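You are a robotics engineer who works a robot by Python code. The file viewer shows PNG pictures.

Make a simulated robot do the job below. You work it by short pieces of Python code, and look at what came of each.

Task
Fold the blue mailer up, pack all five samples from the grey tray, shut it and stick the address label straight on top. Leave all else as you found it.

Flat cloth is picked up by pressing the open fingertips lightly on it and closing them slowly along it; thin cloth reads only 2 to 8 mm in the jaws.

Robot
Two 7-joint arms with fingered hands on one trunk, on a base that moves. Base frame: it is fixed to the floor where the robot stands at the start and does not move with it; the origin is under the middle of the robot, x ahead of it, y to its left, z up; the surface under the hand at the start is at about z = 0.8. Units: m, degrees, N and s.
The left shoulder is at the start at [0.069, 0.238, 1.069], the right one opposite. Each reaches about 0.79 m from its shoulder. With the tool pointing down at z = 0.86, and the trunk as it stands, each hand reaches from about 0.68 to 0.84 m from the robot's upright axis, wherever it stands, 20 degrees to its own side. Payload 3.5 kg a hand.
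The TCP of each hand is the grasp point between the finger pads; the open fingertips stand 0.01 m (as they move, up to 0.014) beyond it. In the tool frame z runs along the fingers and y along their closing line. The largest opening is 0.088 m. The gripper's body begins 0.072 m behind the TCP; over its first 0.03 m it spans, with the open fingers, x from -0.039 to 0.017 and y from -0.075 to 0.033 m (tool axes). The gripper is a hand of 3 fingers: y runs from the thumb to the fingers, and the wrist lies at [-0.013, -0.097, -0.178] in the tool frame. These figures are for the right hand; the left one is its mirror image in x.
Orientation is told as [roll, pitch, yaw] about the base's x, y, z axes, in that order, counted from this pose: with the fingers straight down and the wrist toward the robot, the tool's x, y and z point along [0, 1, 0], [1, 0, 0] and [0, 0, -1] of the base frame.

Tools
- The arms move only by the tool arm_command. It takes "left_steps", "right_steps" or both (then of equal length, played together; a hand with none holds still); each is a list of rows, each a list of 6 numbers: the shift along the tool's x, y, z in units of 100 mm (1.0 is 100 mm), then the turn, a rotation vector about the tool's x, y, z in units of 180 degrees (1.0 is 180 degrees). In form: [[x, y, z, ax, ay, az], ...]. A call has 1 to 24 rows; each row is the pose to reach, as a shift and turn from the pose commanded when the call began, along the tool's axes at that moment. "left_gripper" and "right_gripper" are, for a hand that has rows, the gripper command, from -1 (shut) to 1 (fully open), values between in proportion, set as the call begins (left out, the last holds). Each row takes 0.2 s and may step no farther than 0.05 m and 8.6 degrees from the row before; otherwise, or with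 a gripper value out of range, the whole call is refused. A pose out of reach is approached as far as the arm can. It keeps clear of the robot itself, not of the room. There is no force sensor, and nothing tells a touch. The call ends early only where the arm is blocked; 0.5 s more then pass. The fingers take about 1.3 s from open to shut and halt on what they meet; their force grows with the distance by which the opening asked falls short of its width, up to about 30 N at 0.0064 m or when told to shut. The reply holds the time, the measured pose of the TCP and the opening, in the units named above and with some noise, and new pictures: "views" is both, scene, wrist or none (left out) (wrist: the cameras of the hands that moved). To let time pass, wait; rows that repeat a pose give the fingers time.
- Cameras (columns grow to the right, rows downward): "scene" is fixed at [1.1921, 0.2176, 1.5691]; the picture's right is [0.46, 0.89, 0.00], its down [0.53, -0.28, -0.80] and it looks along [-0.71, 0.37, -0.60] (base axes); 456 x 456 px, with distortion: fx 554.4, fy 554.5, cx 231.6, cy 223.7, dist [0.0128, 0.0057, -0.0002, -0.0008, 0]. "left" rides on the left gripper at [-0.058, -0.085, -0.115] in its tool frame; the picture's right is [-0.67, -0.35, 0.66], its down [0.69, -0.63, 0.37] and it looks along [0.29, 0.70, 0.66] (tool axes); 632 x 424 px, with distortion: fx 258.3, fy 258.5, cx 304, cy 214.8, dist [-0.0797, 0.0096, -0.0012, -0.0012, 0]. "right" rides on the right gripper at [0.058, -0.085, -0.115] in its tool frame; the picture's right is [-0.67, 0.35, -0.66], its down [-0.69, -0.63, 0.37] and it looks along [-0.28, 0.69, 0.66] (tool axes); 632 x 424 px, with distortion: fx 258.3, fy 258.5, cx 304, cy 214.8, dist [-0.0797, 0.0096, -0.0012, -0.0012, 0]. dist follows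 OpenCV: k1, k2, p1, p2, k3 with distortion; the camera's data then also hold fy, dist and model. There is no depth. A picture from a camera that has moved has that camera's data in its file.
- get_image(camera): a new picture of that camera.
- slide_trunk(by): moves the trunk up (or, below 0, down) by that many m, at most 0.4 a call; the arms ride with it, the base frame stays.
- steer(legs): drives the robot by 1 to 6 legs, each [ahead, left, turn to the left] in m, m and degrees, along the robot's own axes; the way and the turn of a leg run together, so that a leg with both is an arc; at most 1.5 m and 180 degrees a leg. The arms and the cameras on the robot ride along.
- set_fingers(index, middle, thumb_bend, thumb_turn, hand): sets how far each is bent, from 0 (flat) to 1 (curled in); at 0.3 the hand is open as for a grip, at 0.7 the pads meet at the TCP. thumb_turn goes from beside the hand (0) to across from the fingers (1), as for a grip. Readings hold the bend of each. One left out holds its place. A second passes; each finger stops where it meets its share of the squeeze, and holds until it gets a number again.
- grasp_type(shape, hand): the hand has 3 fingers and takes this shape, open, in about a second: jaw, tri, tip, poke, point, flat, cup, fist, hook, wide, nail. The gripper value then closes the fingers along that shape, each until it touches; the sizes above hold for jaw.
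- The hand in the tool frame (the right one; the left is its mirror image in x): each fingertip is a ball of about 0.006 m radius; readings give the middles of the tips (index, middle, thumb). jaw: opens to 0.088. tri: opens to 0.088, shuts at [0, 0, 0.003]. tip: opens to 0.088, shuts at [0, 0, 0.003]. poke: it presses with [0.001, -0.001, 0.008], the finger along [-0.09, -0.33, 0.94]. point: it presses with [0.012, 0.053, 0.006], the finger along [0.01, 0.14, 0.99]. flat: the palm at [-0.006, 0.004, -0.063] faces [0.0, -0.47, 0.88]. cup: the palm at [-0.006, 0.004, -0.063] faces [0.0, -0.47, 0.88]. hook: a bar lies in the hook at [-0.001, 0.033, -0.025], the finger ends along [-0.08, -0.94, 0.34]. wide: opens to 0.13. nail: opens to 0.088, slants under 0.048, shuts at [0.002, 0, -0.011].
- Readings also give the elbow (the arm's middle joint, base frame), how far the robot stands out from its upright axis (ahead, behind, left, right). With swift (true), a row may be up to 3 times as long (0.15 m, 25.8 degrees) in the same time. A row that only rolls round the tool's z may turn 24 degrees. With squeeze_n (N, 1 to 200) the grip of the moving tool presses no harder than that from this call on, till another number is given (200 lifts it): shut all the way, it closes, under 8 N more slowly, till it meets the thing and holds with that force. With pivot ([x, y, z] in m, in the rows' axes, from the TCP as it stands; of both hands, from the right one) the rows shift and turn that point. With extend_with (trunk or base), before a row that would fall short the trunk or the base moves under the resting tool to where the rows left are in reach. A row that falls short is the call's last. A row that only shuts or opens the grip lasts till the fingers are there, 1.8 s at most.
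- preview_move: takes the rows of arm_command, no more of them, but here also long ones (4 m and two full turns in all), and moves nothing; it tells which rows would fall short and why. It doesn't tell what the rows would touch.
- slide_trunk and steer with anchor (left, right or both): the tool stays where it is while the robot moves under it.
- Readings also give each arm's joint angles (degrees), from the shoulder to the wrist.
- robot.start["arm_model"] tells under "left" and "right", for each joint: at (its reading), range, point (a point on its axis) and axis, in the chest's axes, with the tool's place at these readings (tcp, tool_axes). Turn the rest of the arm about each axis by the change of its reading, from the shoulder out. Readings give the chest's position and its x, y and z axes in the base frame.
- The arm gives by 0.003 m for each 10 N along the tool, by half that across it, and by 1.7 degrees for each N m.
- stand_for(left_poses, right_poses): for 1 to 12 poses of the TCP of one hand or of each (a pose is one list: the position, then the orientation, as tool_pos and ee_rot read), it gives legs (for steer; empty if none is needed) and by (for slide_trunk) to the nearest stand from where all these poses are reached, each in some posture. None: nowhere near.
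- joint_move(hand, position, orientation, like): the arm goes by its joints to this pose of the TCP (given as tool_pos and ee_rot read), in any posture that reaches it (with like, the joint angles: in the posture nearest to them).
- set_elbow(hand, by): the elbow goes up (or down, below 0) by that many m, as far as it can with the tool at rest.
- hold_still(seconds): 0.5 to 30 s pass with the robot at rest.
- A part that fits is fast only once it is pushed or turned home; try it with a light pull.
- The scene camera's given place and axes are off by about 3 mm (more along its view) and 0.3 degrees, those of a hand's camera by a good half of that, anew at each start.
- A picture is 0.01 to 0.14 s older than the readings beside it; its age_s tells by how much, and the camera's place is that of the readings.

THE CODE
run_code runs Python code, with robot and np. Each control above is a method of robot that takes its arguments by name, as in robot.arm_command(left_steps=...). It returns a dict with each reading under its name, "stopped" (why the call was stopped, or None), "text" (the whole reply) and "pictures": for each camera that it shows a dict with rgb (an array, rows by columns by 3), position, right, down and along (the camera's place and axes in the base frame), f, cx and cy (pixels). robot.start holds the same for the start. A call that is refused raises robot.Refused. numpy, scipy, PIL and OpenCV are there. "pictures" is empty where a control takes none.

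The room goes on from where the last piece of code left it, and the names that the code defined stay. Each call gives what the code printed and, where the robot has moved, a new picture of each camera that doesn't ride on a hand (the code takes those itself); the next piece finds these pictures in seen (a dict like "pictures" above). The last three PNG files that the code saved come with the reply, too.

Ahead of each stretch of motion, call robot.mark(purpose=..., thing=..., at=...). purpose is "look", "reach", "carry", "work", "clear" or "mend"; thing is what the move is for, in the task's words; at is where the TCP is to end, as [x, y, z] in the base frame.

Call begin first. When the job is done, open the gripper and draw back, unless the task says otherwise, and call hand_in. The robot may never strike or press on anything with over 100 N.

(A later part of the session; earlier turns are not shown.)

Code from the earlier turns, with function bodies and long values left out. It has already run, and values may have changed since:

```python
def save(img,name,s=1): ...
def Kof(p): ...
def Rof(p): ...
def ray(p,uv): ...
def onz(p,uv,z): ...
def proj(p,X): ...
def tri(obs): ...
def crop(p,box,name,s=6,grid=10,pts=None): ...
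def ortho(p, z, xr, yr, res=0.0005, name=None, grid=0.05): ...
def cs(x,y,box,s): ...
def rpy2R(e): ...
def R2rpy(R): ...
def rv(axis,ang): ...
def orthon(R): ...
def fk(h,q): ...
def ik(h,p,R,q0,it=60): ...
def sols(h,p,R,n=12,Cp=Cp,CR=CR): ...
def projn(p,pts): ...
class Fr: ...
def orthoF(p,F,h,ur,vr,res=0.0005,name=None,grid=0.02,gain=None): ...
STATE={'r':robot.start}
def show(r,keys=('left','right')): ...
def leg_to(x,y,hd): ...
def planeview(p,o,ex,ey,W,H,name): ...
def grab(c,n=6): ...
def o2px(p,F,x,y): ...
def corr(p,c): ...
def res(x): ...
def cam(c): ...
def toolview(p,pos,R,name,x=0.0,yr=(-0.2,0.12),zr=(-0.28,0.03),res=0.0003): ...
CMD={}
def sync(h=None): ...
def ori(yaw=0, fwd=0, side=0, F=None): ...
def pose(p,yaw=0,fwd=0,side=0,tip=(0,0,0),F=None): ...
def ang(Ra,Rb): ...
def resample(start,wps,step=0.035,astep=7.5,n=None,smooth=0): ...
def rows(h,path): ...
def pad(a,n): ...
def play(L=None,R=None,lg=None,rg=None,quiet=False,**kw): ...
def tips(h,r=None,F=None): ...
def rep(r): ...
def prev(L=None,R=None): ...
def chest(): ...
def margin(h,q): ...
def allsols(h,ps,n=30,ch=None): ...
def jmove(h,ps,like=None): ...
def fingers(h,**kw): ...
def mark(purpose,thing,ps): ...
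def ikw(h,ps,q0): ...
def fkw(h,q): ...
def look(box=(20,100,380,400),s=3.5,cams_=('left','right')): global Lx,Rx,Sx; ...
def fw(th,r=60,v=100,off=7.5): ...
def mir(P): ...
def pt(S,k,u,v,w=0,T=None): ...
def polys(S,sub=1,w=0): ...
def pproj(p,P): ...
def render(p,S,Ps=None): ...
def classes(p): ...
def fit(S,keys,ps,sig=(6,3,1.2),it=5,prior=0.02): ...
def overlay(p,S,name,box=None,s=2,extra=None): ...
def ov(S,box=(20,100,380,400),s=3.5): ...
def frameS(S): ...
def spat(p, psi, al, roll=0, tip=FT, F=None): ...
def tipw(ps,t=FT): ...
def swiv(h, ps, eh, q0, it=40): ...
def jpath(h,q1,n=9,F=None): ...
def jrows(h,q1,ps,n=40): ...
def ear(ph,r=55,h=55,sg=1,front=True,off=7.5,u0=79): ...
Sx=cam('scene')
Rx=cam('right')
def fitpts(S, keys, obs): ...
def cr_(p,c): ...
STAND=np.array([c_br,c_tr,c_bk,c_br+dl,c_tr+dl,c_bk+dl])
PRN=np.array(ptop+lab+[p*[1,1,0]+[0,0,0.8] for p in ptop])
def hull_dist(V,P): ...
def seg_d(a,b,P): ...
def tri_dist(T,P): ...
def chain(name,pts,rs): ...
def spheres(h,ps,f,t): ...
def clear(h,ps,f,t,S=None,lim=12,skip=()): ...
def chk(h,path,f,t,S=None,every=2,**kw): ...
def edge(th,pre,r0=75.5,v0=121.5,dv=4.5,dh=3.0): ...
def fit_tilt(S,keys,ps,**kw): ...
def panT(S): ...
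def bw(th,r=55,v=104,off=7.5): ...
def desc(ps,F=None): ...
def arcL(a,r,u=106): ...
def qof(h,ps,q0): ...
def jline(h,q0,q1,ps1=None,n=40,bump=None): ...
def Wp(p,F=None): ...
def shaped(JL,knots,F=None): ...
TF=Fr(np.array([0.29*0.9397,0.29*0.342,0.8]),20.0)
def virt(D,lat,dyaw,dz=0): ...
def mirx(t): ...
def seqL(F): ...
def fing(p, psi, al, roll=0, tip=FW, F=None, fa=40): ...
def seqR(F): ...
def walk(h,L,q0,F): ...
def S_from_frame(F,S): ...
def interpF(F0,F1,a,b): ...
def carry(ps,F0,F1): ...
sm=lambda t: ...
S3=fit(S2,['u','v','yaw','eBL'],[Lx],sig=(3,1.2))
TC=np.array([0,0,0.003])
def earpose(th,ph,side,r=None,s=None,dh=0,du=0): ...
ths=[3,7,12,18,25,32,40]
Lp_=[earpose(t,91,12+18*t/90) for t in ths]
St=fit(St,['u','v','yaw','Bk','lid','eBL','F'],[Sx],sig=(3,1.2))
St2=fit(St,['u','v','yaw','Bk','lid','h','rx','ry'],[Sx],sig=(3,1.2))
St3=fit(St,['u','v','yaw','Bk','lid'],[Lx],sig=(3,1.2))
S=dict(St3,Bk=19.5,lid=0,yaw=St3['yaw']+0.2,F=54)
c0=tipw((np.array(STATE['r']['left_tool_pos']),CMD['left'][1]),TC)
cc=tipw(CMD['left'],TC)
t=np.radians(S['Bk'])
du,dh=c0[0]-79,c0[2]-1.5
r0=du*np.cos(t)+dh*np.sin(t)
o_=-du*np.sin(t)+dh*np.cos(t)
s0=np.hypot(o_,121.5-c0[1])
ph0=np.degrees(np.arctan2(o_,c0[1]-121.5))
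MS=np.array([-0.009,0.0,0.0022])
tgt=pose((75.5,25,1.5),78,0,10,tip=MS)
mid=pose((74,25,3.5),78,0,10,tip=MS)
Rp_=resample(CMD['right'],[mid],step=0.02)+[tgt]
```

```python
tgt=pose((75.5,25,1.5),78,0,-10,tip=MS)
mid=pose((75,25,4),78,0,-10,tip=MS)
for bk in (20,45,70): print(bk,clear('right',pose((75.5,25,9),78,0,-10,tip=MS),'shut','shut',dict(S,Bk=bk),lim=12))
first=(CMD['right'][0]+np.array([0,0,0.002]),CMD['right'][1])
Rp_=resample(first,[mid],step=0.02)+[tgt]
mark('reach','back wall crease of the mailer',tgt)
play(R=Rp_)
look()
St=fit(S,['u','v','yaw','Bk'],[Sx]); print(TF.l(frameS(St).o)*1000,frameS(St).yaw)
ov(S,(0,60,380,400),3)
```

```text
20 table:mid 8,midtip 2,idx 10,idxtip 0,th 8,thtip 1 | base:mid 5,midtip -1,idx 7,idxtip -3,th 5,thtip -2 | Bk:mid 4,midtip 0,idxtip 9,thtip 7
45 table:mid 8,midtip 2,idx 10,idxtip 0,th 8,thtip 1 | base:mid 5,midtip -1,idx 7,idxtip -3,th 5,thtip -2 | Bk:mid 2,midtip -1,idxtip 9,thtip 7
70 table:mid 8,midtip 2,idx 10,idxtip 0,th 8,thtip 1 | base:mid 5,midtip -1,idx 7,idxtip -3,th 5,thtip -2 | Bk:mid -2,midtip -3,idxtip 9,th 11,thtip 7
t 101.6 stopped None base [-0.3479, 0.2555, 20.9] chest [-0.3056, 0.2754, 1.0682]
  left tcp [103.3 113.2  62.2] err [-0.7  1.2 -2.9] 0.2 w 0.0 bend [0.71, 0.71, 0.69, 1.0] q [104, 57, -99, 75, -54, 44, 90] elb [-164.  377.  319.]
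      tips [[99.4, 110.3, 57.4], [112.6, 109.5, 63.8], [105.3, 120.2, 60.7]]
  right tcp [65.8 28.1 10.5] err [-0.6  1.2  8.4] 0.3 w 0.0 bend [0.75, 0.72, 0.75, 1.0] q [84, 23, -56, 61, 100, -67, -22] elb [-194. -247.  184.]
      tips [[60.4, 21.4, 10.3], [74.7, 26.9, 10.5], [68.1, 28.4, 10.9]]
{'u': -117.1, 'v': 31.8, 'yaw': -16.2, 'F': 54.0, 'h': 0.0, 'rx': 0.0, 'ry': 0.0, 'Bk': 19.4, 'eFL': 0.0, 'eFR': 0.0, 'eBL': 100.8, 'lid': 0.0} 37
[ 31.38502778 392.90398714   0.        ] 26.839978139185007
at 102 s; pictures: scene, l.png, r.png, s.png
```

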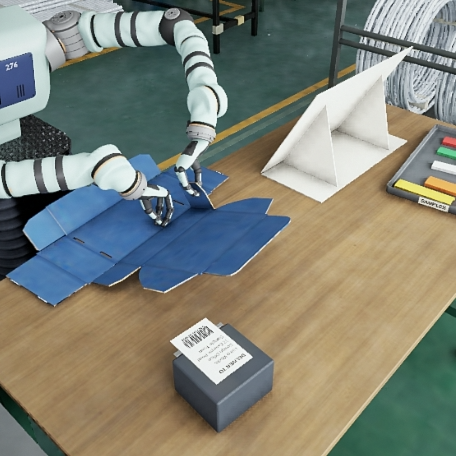

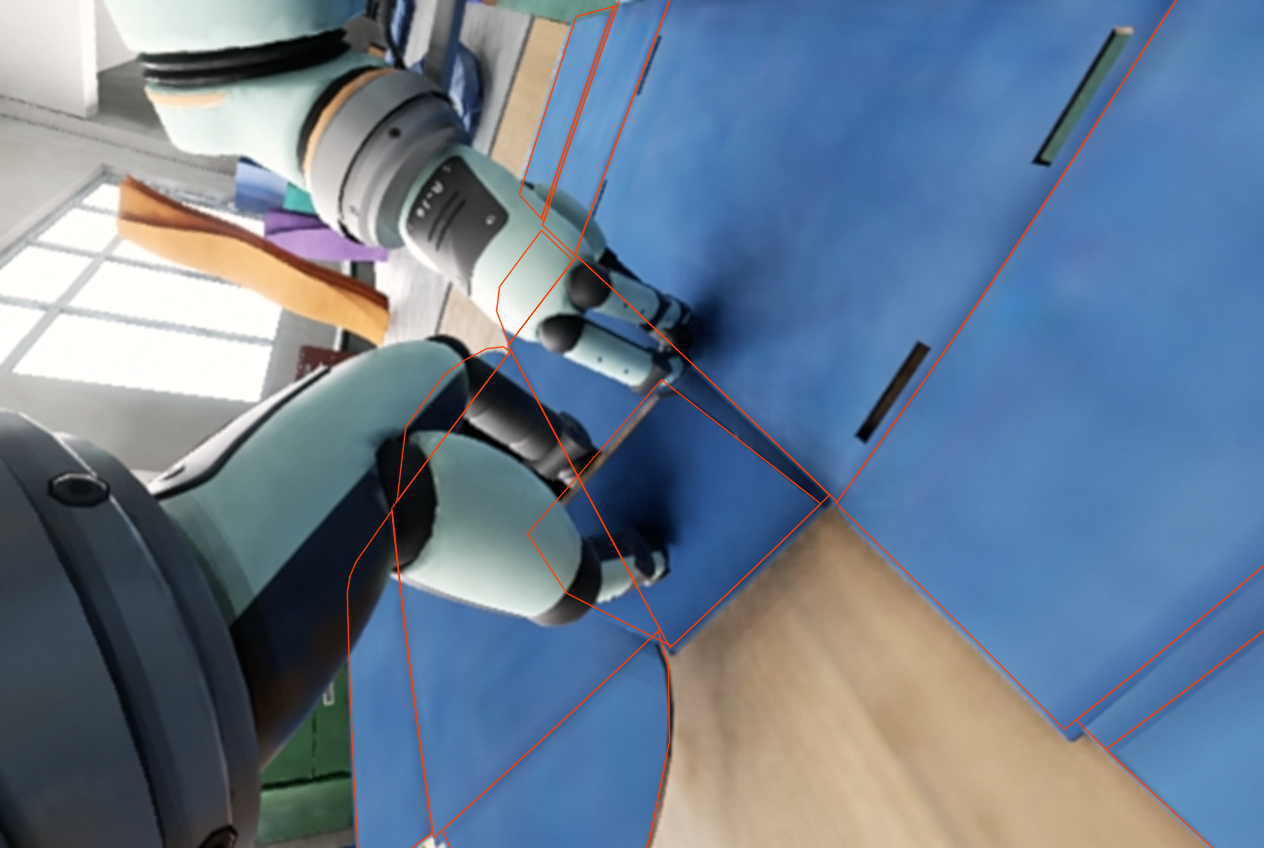

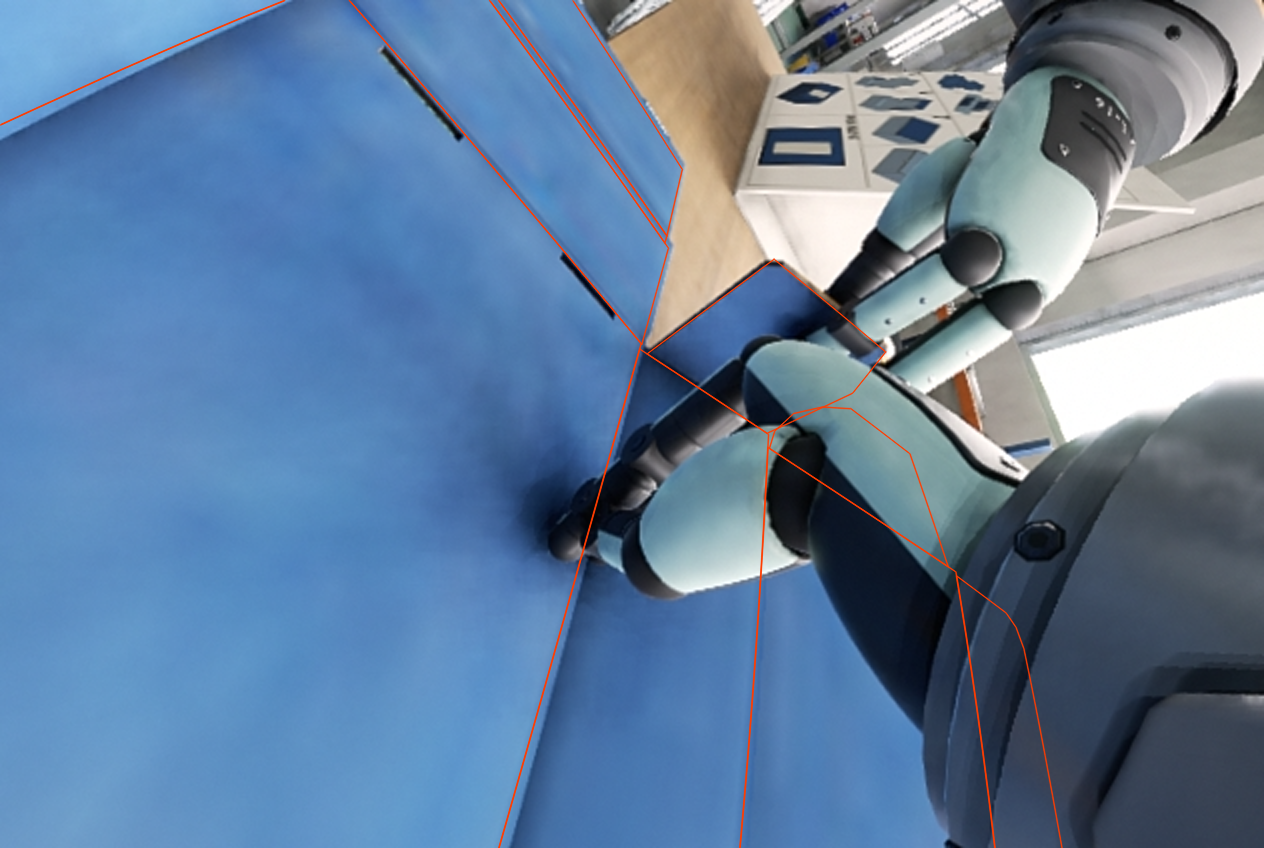

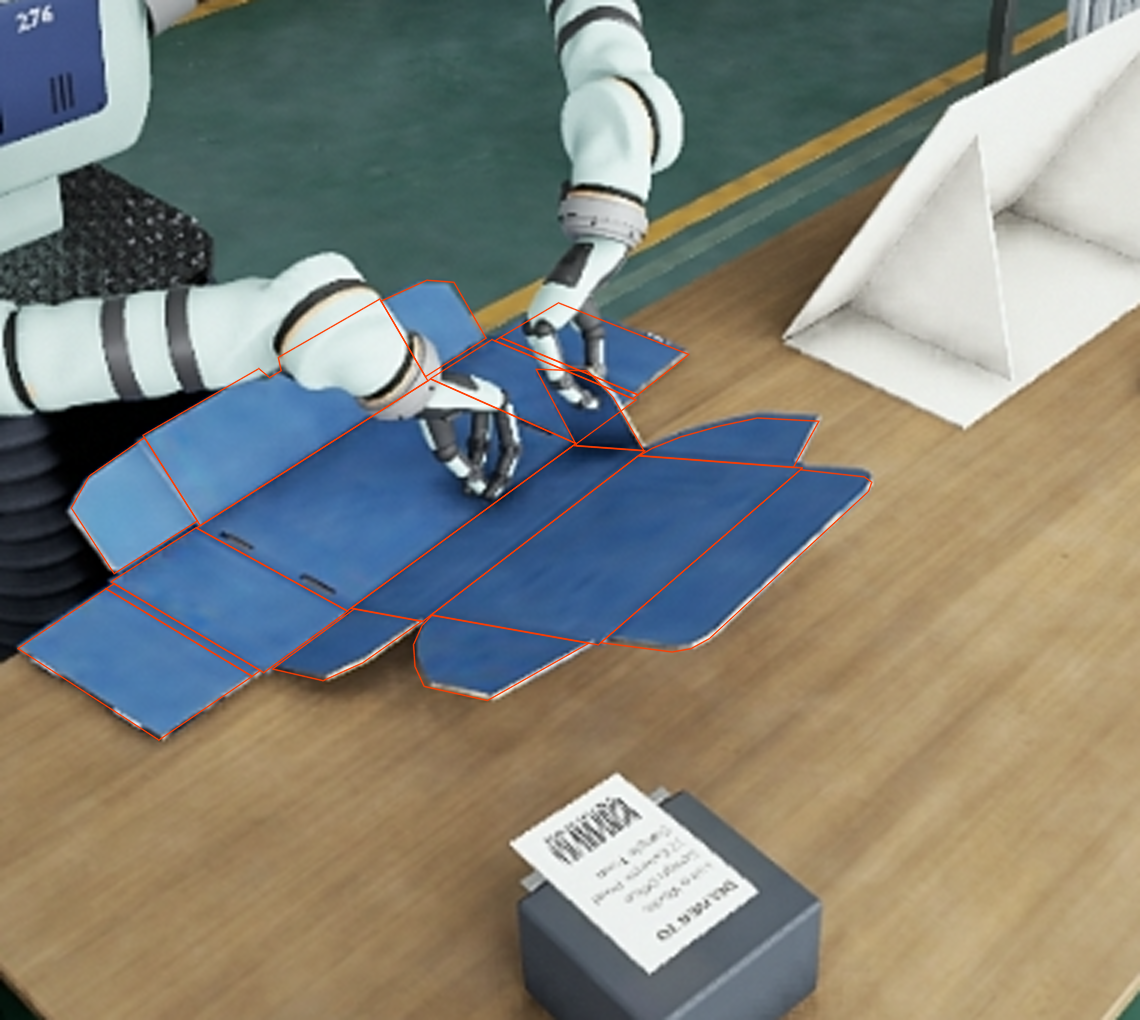

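```python
r0,s0=44.5,48.3
def earpose(th,ph,side,yaw,r=None,s=None,dh=0,du=0):
    r=r0 if r is None else r; s=s0 if s is None else s
    t,p=np.radians(th),np.radians(ph)
    o=s*np.sin(p)
    P=np.array([79+r*np.cos(t)-o*np.sin(t)+du,121.5+s*np.cos(p),1.5+r*np.sin(t)+o*np.cos(t)+dh])
    return pose(P,yaw,0,side,tip=TC)
Lp_=[earpose(t,100,sd,yw,dh=dh) for t,sd,yw,dh in [(23,25,-95,1),(28,30,-94,1),(34,35,-93,0.5),(41,40,-92,0),(48,44,-91,0),(55,47,-89,-0.5),(62,48,-87,-1)]]
chk('left',Lp_,'shut','shut',dict(S,Bk=60,eBL=100),every=3,lim=15,skip=('eBL',))
mark('work','back wall of the mailer',Lp_[-1])
play(L=Lp_)
look()
St=fit(dict(S,Bk=55),['u','v','yaw','Bk'],[Sx]); print(TF.l(frameS(St).o)*1000,frameS(St).yaw); ov(St,(0,60,380,400),3)
```

```text
0 [104, 59, -99, 80, -56, 37, 92]  Bk:mid 4,midtip 0,idxtip 8,th 10,thtip 4 | lid:mid 4,midtip 1,idxtip 15,th 14,thtip 10 | dL:mid 9,midtip 4,th 12,thtip 10
3 [122, 59, -129, 99, -66, -3, 127]  
6 [131, 52, -144, 110, -23, -30, 104]  
t 103.5 stopped None base [-0.3479, 0.2555, 20.9] chest [-0.3089, 0.2743, 1.069]
  left tcp [ 54.1 115.1  66.4] err [-1.6  2.1  2.3] 0.6 w 0.0 bend [0.71, 0.71, 0.69, 1.0] q [132, 52, -146, 111, -26, -32, 108] elb [-186.  335.  429.]
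      tips [[53.3, 111.8, 61.6], [63.1, 112.8, 71.7], [55.7, 122.3, 65.7]]
  right tcp [65.3 30.4  9.8] err [-1.2  3.5  7.7] 0.7 w 0.0 bend [0.75, 0.72, 0.75, 1.0] q [83, 22, -56, 61, 100, -67, -22] elb [-196. -246.  186.]
      tips [[59.4, 22.6, 10.4], [74.1, 28.7, 10.6], [67.6, 30.7, 10.2]]
{'u': -114.5, 'v': 19.6, 'yaw': -8.5, 'F': 54.0, 'h': 0.0, 'rx': 0.0, 'ry': 0.0, 'Bk': 48.5, 'eFL': 0.0, 'eFR': 0.0, 'eBL': 100.8, 'lid': 0.0} 56
[ 38.53774753 382.73156092   0.        ] 34.51864014547136
at 103 s; pictures: scene, l.png, r.png, s.png
```

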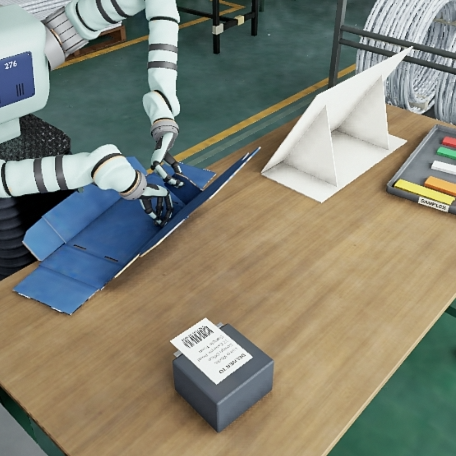

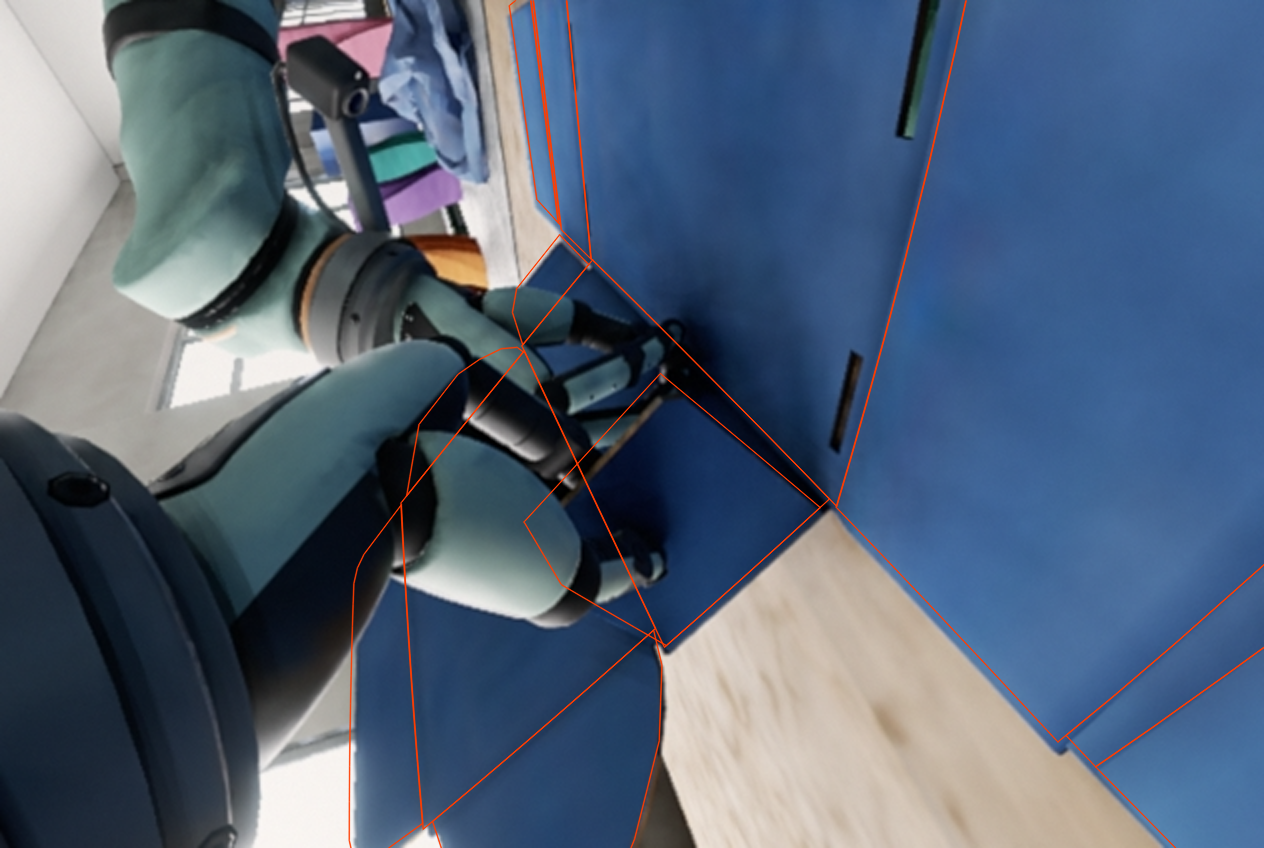

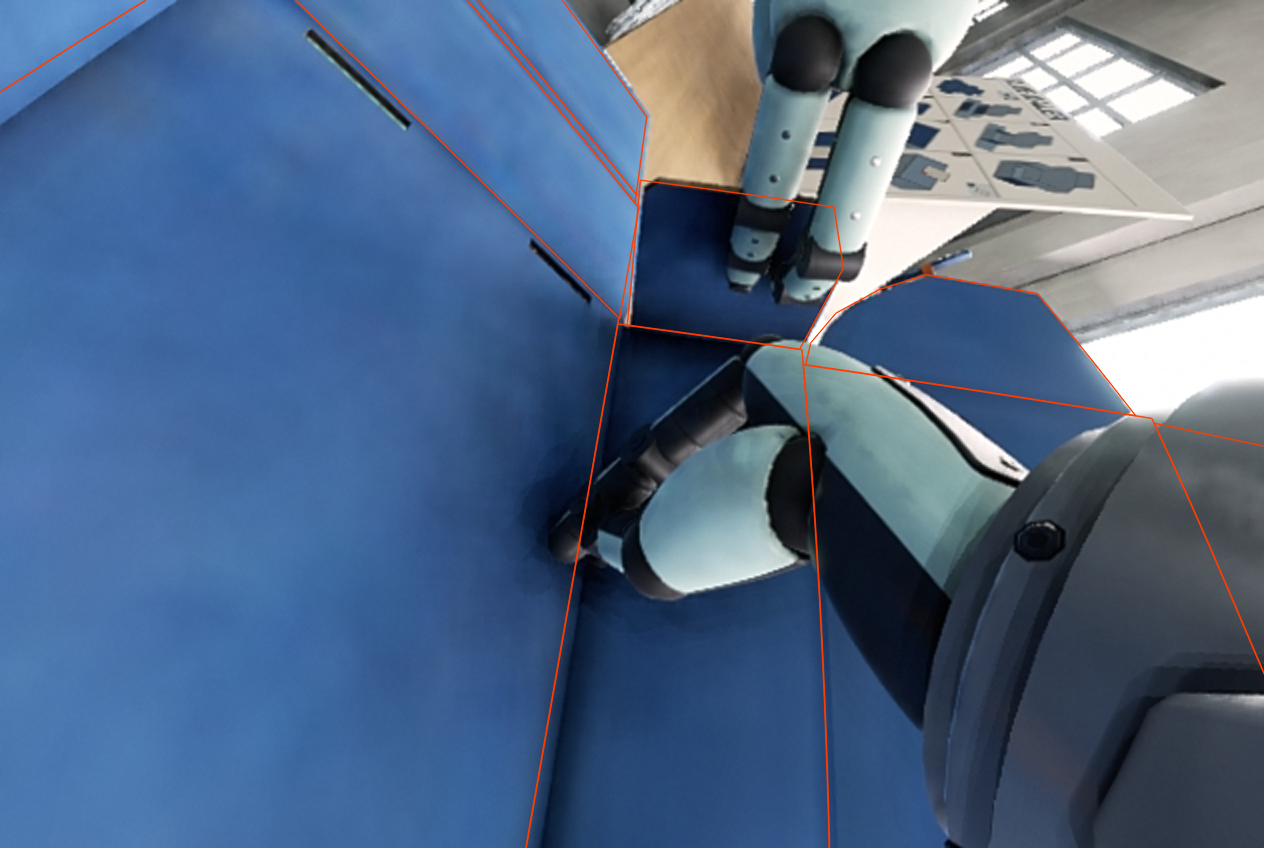

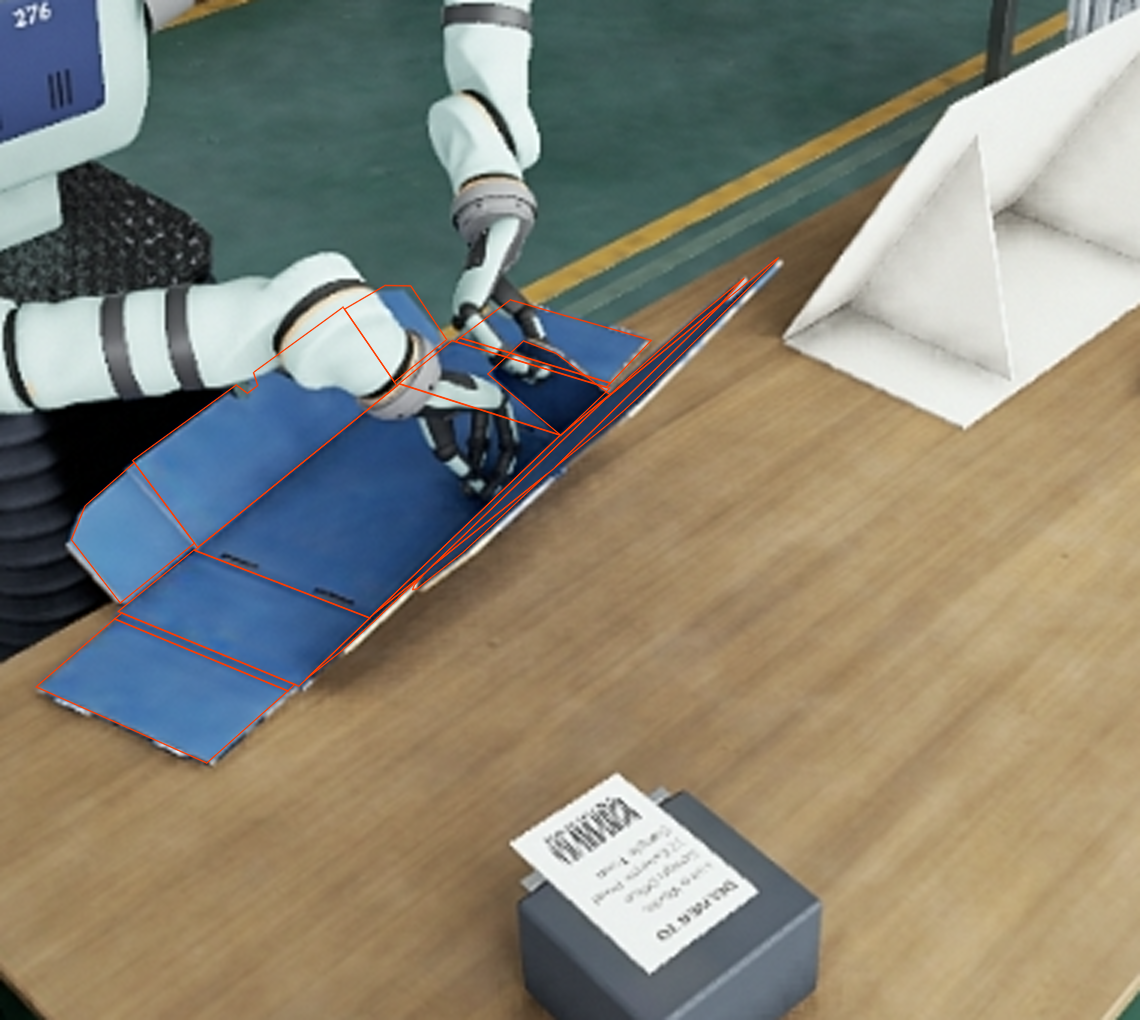

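```python
S3=fit(St,['u','v','yaw','Bk'],[Lx],sig=(3,1.2)); print(TF.l(frameS(S3).o)*1000,frameS(S3).yaw)
S=dict(S3,Bk=49); B=frameS(S); rep(STATE['r'])
def earstate():
    r=STATE['r']; tp=tips('left'); c0=(tp[0]+tp[1])/4+tp[2]/2; cc=tipw(CMD['left'],TC)
    t=np.radians(S['Bk']); du,dh=c0[0]-79,c0[2]-1.5
    r0=du*np.cos(t)+dh*np.sin(t); o_=-du*np.sin(t)+dh*np.cos(t); s0=np.hypot(o_,121.5-c0[1]); ph0=np.degrees(np.arctan2(o_,c0[1]-121.5))
    print('tips',np.round(c0,1),'cmd',np.round(cc,1),'r,s,phi',np.round([r0,s0,ph0],1)); return r0,s0,ph0
earstate(); print(desc(CMD['left']))
```

```text
{'u': -112.1, 'v': 20.9, 'yaw': -8.0, 'F': 54.0, 'h': 0.0, 'rx': 0.0, 'ry': 0.0, 'Bk': 52.0, 'eFL': 0.0, 'eFR': 0.0, 'eBL': 100.8, 'lid': 0.0} 286
[ 40.28560348 384.87792339   0.        ] 34.966349172841554
t 103.5 stopped None base [-0.3479, 0.2555, 20.9] chest [-0.3089, 0.2743, 1.069]
  left tcp [ 68.7 112.6  66.4] err [-1.2  2.3  2.3] 0.6 w 0.0 bend [0.71, 0.71, 0.69, 1.0] q [132, 52, -146, 111, -26, -32, 108] elb [-136.  365.  429.]
      tips [[67.5, 109.5, 61.6], [77.2, 109.0, 71.7], [71.4, 119.5, 65.7]]
  right tcp [67.2 27.2  9.8] err [-0.6  3.6  7.7] 0.7 w 0.0 bend [0.75, 0.72, 0.75, 1.0] q [83, 22, -56, 61, 100, -67, -22] elb [-233. -207.  186.]
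      tips [[60.2, 20.4, 10.4], [75.7, 24.2, 10.6], [69.5, 27.2, 10.2]]
tips [ 71.9 114.4  66.2] cmd [ 72.2 110.1  62.1] r,s,phi [44.1 48.3 98.5]
([70.0, 110.0, 64.0], [[0.67, -0.06, 0.74], [-0.1, -1.0, 0.0], [0.74, -0.07, -0.67]])
at 103 s; pictures: none, as the robot has not moved
```

```python
r0,s0=44.1,48.3
Lp_=[earpose(t,ph,sd,yw,dh=dh) for t,ph,sd,yw,dh in [(53,100,50,-94,-6),(58,100,52,-92,-7),(64,100,52,-89,-7),(70,100,50,-86,-6),(76,100,47,-84,-5),(82,100,44,-82,-4.5),(86,100,42,-81,-4),(87,100,42,-81,-4)]]
c=CMD['right']
Rp_=[c,c,c,pose((68,24,14),78,0,-12,tip=MS),pose((52,15,34),74,0,-14,tip=MS),pose((34,-5,58),68,0,-14,tip=MS),pose((22,-35,76),62,0,-12,tip=MS),pose((16,-70,88),56,0,-10,tip=MS)]
prev(L=Lp_,R=Rp_)
chk('left',Lp_[-1:],'shut','shut',dict(S,Bk=87,eBL=100),every=3,lim=25,skip=('eBL',))
chk('right',Rp_[-1:],'shut','shut',dict(S,Bk=87,eBL=100),every=3,lim=25)
print([round(ang(a[1],b[1]),1) for a,b in zip([c]+Rp_,Rp_)],[round(np.linalg.norm(a[0]-b[0])*1000) for a,b in zip([c]+Rp_,Rp_)])
```

```text
every row is in reach
left fingertips at the last pose, as now bent (base frame): [[0.142, 0.583, 0.842], [0.149, 0.59, 0.851], [0.137, 0.592, 0.846]]
right fingertips at the last pose, as now bent (base frame): [[0.219, 0.418, 0.89], [0.232, 0.427, 0.89], [0.225, 0.428, 0.89]]
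0 [133, 46, -145, 118, 8, -42, 101]  eFL:cam 25
0 [83, 46, -56, 91, 99, -72, 6]  
[np.float64(0.0), np.float64(0.0), np.float64(0.0), np.float64(8.8), np.float64(4.5), np.float64(6.0), np.float64(6.3), np.float64(6.3)] [0, 0, 0, 15, 27, 35, 36, 37]
at 103 s; pictures: scene
```

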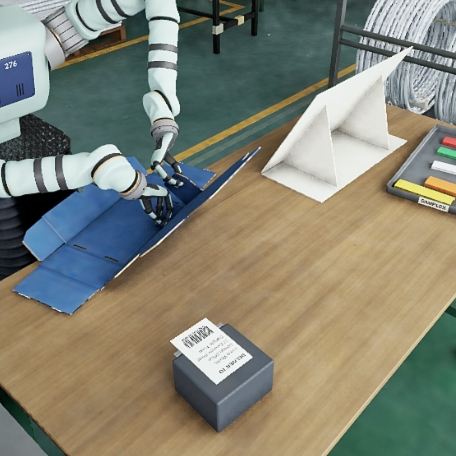

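```python
Rp_=[c,c,c,pose((68,24,14),70,0,-12,tip=MS),pose((52,15,34),65,0,-14,tip=MS),pose((34,-5,58),59,0,-14,tip=MS),pose((22,-35,76),52,0,-12,tip=MS),pose((16,-70,88),45,0,-10,tip=MS)]
mark('work','back wall of the mailer',Lp_[-1])
play(L=Lp_,R=Rp_)
look()
St=fit(dict(S,Bk=83),['u','v','yaw','Bk'],[Sx]); print(TF.l(frameS(St).o)*1000,frameS(St).yaw); ov(St,(0,60,380,400),3)
```

```text
t 105.5 stopped None base [-0.3479, 0.2555, 20.9] chest [-0.3065, 0.2732, 1.0701]
  left tcp [ 31.5 114.2  52.5] err [-0.3  1.4  6.2] 0.6 w 0.0 bend [0.71, 0.71, 0.68, 1.0] q [131, 51, -140, 120, 12, -44, 92] elb [-133.  361.  425.]
      tips [[29.9, 112.8, 48.1], [41.0, 112.6, 57.9], [34.7, 121.3, 52.8]]
  right tcp [  8.8 -62.2  89.5] err [-0.7  1.3  0.9] 0.3 w 0.0 bend [0.75, 0.72, 0.76, 1.0] q [84, 47, -58, 96, 90, -73, 24] elb [-280. -317.  234.]
      tips [[-0.1, -64.0, 89.7], [15.9, -67.9, 89.7], [11.9, -62.1, 91.5]]
{'u': -116.5, 'v': 14.2, 'yaw': -3.5, 'F': 54.0, 'h': 0.0, 'rx': 0.0, 'ry': 0.0, 'Bk': 77.4, 'eFL': 0.0, 'eFR': 0.0, 'eBL': 100.8, 'lid': 0.0} 27
[ 38.88296602 376.9544647    0.        ] 39.52554510051972
at 105 s; pictures: scene, l.png, r.png, s.png
```

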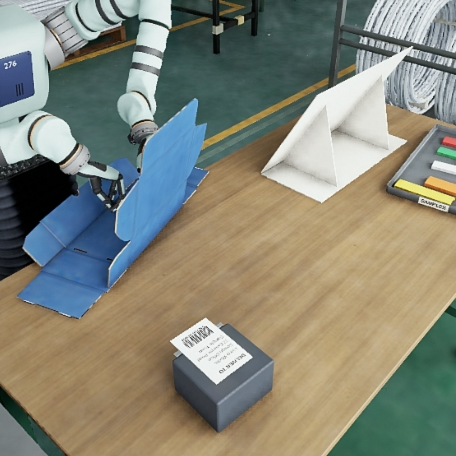

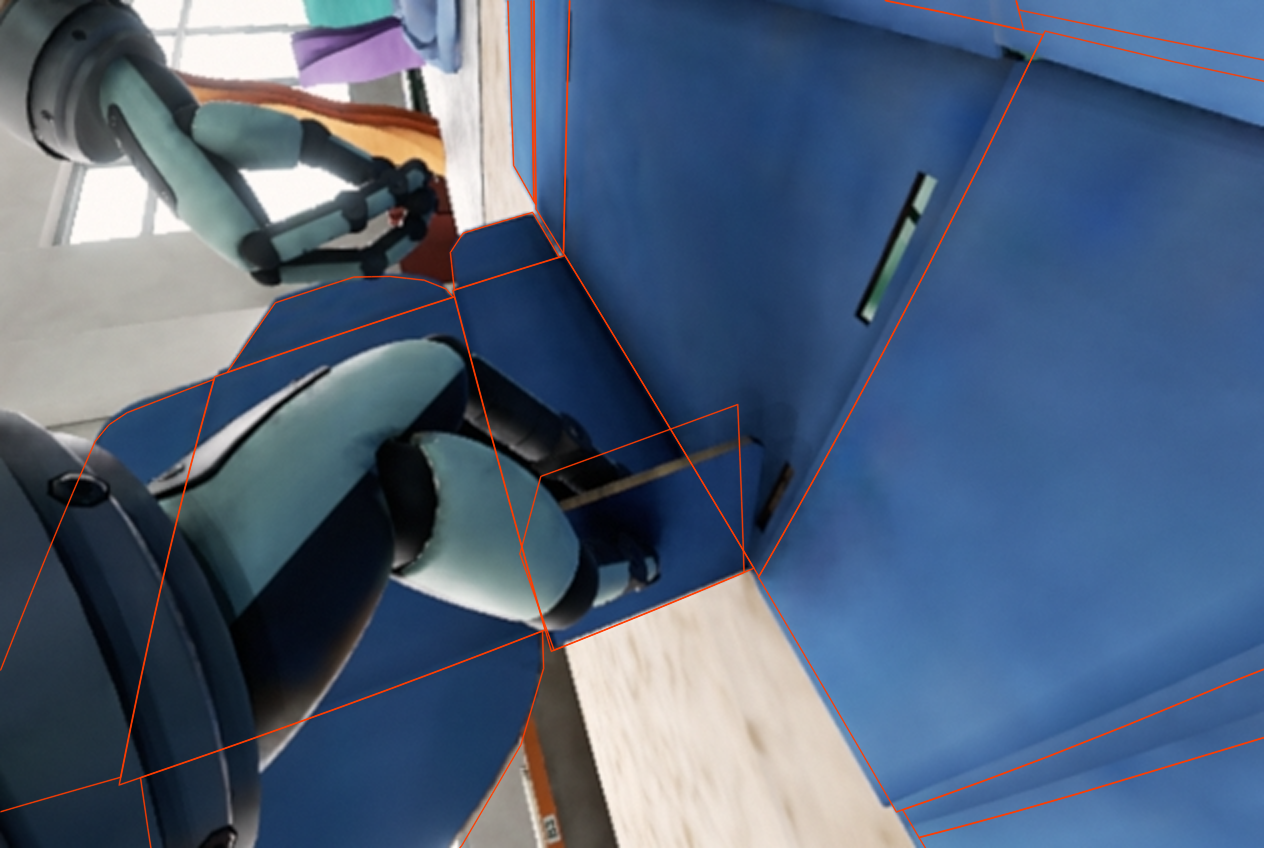

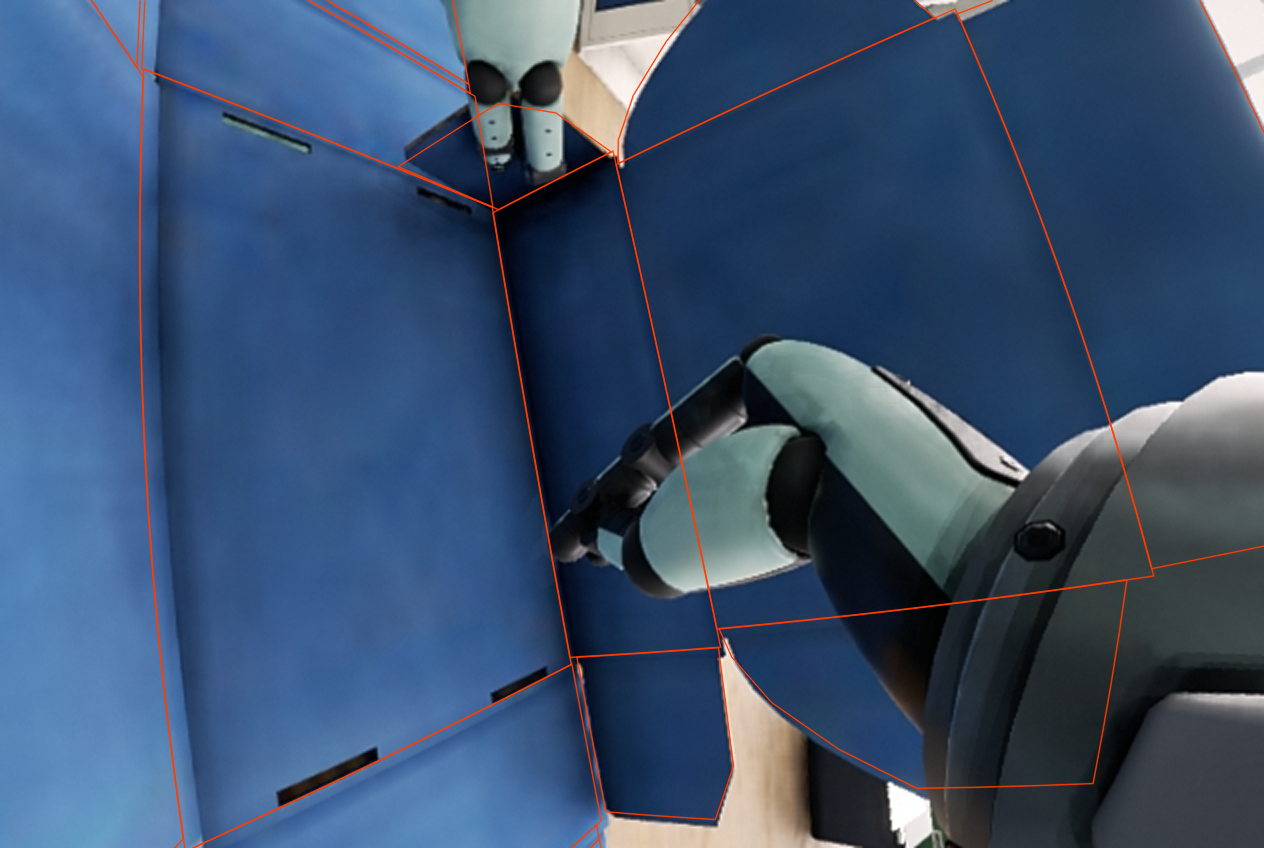

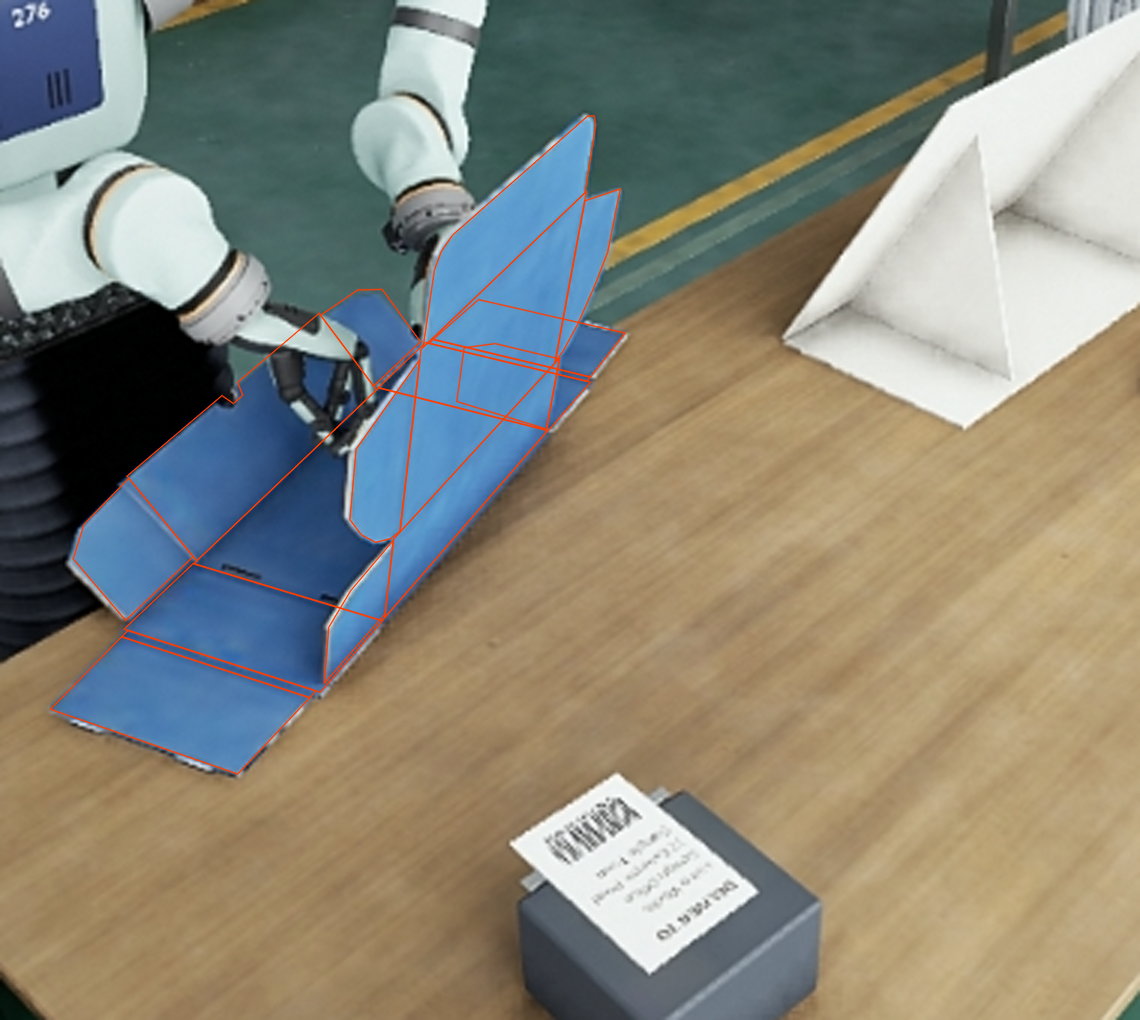

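```python
S3=fit(St,['u','v','yaw','Bk'],[Lx,Rx],sig=(3,1.2)); print(TF.l(frameS(S3).o)*1000,frameS(S3).yaw)
S=dict(St,u=(St['u']+2*S3['u'])/3,v=(St['v']+2*S3['v'])/3,yaw=(St['yaw']+S3['yaw'])/2,eBL=93); B=frameS(S); rep(STATE['r']); earstate()
def earR(th,ph,yaw,side,r=36,s=53,F=None,tip=TC,off=0,fwd=0):
    t,p=np.radians(th),np.radians(ph)
    o=s*np.sin(p)-off*np.cos(p); vv=s*np.cos(p)+off*np.sin(p)
    P=np.array([79+r*np.cos(t)-o*np.sin(t),-121.5-vv,1.5+r*np.sin(t)+o*np.cos(t)])
    return pose(P,yaw,fwd,side,tip=tip,F=F)
BT=Fr(TF.w(np.array([0.045,0.385,0])),20.0)
L=[('now',CMD['right']),('a',pose((35,-175,75),20,0,20)),('b',pose((80,-222,62),0,0,38)),('grip',earR(77.5,0,0,40)),('sq',earR(80,0,-5,40,F=BT)),('15',earR(88,15,-40,40,F=BT)),('60',earR(88,60,-62,40,F=BT)),('100',earR(88,100,-70,40,F=BT)),('165',earR(88,165,-70,40,F=BT,s=60,tip=np.array([-0.002,0.03,0.003]),off=10))]
for o in walk('right',L,STATE['r']['right_joint angles'],B): print('  ',o)
```

```text
{'u': -114.0, 'v': 13.7, 'yaw': -3.1, 'F': 54.0, 'h': 0.0, 'rx': 0.0, 'ry': 0.0, 'Bk': 82.7, 'eFL': 0.0, 'eFR': 0.0, 'eBL': 100.8, 'lid': 0.0} 304
[ 41.37736284 377.46729915   0.        ] 39.88456593460171
t 105.5 stopped None base [-0.3479, 0.2555, 20.9] chest [-0.3065, 0.2732, 1.0701]
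  left tcp [ 43.2 118.5  52.5] err [-0.2  1.5  6.2] 0.6 w 0.0 bend [0.71, 0.71, 0.68, 1.0] q [131, 51, -140, 120, 12, -44, 92] elb [-100.  378.  425.]
      tips [[41.4, 117.2, 48.1], [52.5, 116.0, 57.9], [46.9, 125.2, 52.8]]
  right tcp [  6.  -55.5  89.5] err [-0.5  1.3  0.9] 0.3 w 0.0 bend [0.75, 0.72, 0.76, 1.0] q [84, 47, -58, 96, 90, -73, 24] elb [-303. -286.  234.]
      tips [[-3.1, -56.6, 89.7], [12.6, -61.8, 89.7], [9.0, -55.6, 91.5]]
tips [ 46.9 120.9  52.9] cmd [ 45.3 117.2  44. ] r,s,phi [43.2 42.5 90.8]
   ('now', [84, 46, -58, 95, 90, -73, 24], True, 49, [-300, -286, 230])
   ('a', [79, 48, -49, 65, 119, -74, 12], True, 45, [-317, -299, 215])
   ('b', [79, 41, -44, 40, 127, -69, 12], True, 37, [-296, -273, 203])
   ('grip', [76, 39, -46, 45, 124, -63, 14], True, 40, [-294, -264, 185])
   ('sq', [70, 62, -61, 89, 78, -36, 77], True, 55, [-384, -345, 210])
   ('15', [63, 55, -54, 107, 46, -81, 147], True, 25, [-378, -329, 169])
   ('60', [54, 32, -40, 109, 45, -126, 170], True, 2, [-354, -247, 78])
   ('100', [51, 14, -33, 103, 33, -138, 170], True, 2, [-340, -162, 40])
   ('165', [59, 3, -34, 87, 25, -133, 170], True, 2, [-304, -104, 60])
at 105 s; pictures: none, as the robot has not moved
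```

```python
grip=earR(77.5,0,0,38,r=36,s=52)
W=[pose((10,-130,88),30,0,8),pose((28,-195,76),15,0,22),pose((62,-232,62),3,0,33),pose((87,-220,53),0,0,38),grip]
path=resample(CMD['right'],W,step=0.035,smooth=1)
chk('right',path,'open','open',S,every=1,lim=22)
print(np.round(B.l(path[-1][0])*1000,1),np.round(B.l(grip[0])*1000,1))
```

```text
0 [82, 49, -56, 91, 96, -72, 21]  
1 [81, 50, -54, 86, 104, -72, 18]  
2 [80, 51, -52, 80, 110, -72, 16]  
3 [78, 52, -51, 76, 114, -72, 16]  eBR:mid 20,midtip 21 | dR:mid 18
4 [77, 52, -50, 70, 117, -71, 16]  eBR:mid 12,midtip 12,idx 20,idxtip 18 | dR:idx 22
5 [77, 50, -48, 63, 120, -71, 15]  eBR:mid 13,midtip 2,idx 13,idxtip 6
6 [77, 48, -47, 55, 122, -70, 14]  eBR:midtip 15,idx 19,idxtip 6
7 [78, 44, -46, 47, 124, -68, 13]  
8 [78, 40, -45, 43, 125, -66, 13]  
9 [77, 39, -47, 47, 122, -62, 15]  
[  86.8 -175.3   39. ] [  86.8 -175.3   39. ]
at 105 s; pictures: none, as the robot has not moved
```

```python
W=[pose((4,-135,88),30,0,8),pose((16,-205,76),15,0,22),pose((52,-246,63),3,0,33),pose((86,-228,55),0,0,38),grip]
path=resample(CMD['right'],W,step=0.035,smooth=1)
chk('right',path,'open','open',S,every=1,lim=16)
mark('reach','back-right ear of the mailer',grip)
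play(R=path,rg=0.2)
look(); ov(S,(0,60,380,400),3)
```

```text
0 [82, 49, -56, 91, 96, -72, 21]  
1 [81, 51, -54, 87, 103, -72, 19]  
2 [79, 53, -52, 82, 110, -72, 16]  
3 [78, 54, -51, 79, 114, -72, 16]  
4 [76, 54, -50, 74, 117, -71, 16]  
5 [76, 53, -48, 67, 120, -71, 15]  eBR:midtip 16
6 [75, 51, -47, 60, 123, -71, 14]  eBR:idxtip 14
7 [76, 48, -46, 51, 125, -70, 13]  
8 [78, 43, -45, 42, 127, -69, 11]  
9 [78, 40, -45, 41, 126, -66, 12]  
10 [77, 39, -48, 47, 122, -61, 15]  
t 108.2 stopped None base [-0.3479, 0.2555, 20.9] chest [-0.3055, 0.2745, 1.0703]
  left tcp [ 42.7 118.3  52.1] err [-0.7  1.3  5.8] 0.7 w 0.0 bend [0.71, 0.71, 0.68, 1.0] q [131, 51, -140, 120, 12, -44, 92] elb [-100.  378.  425.]
      tips [[40.9, 117.1, 47.7], [52.0, 115.9, 57.5], [44.6, 125.6, 53.1]]
  right tcp [  86.9 -176.    41.1] err [ 0.1 -0.6  2.1] 0.6 w 0.0528 bend [0.46, 0.46, 0.46, 0.99] q [76, 40, -45, 48, 120, -62, 16] elb [-298. -267.  188.]
      tips [[119.0, -169.2, 40.4], [118.5, -181.5, 34.0], [53.8, -175.0, 39.1]]
at 108 s; pictures: scene, l.png, r.png, s.png
```

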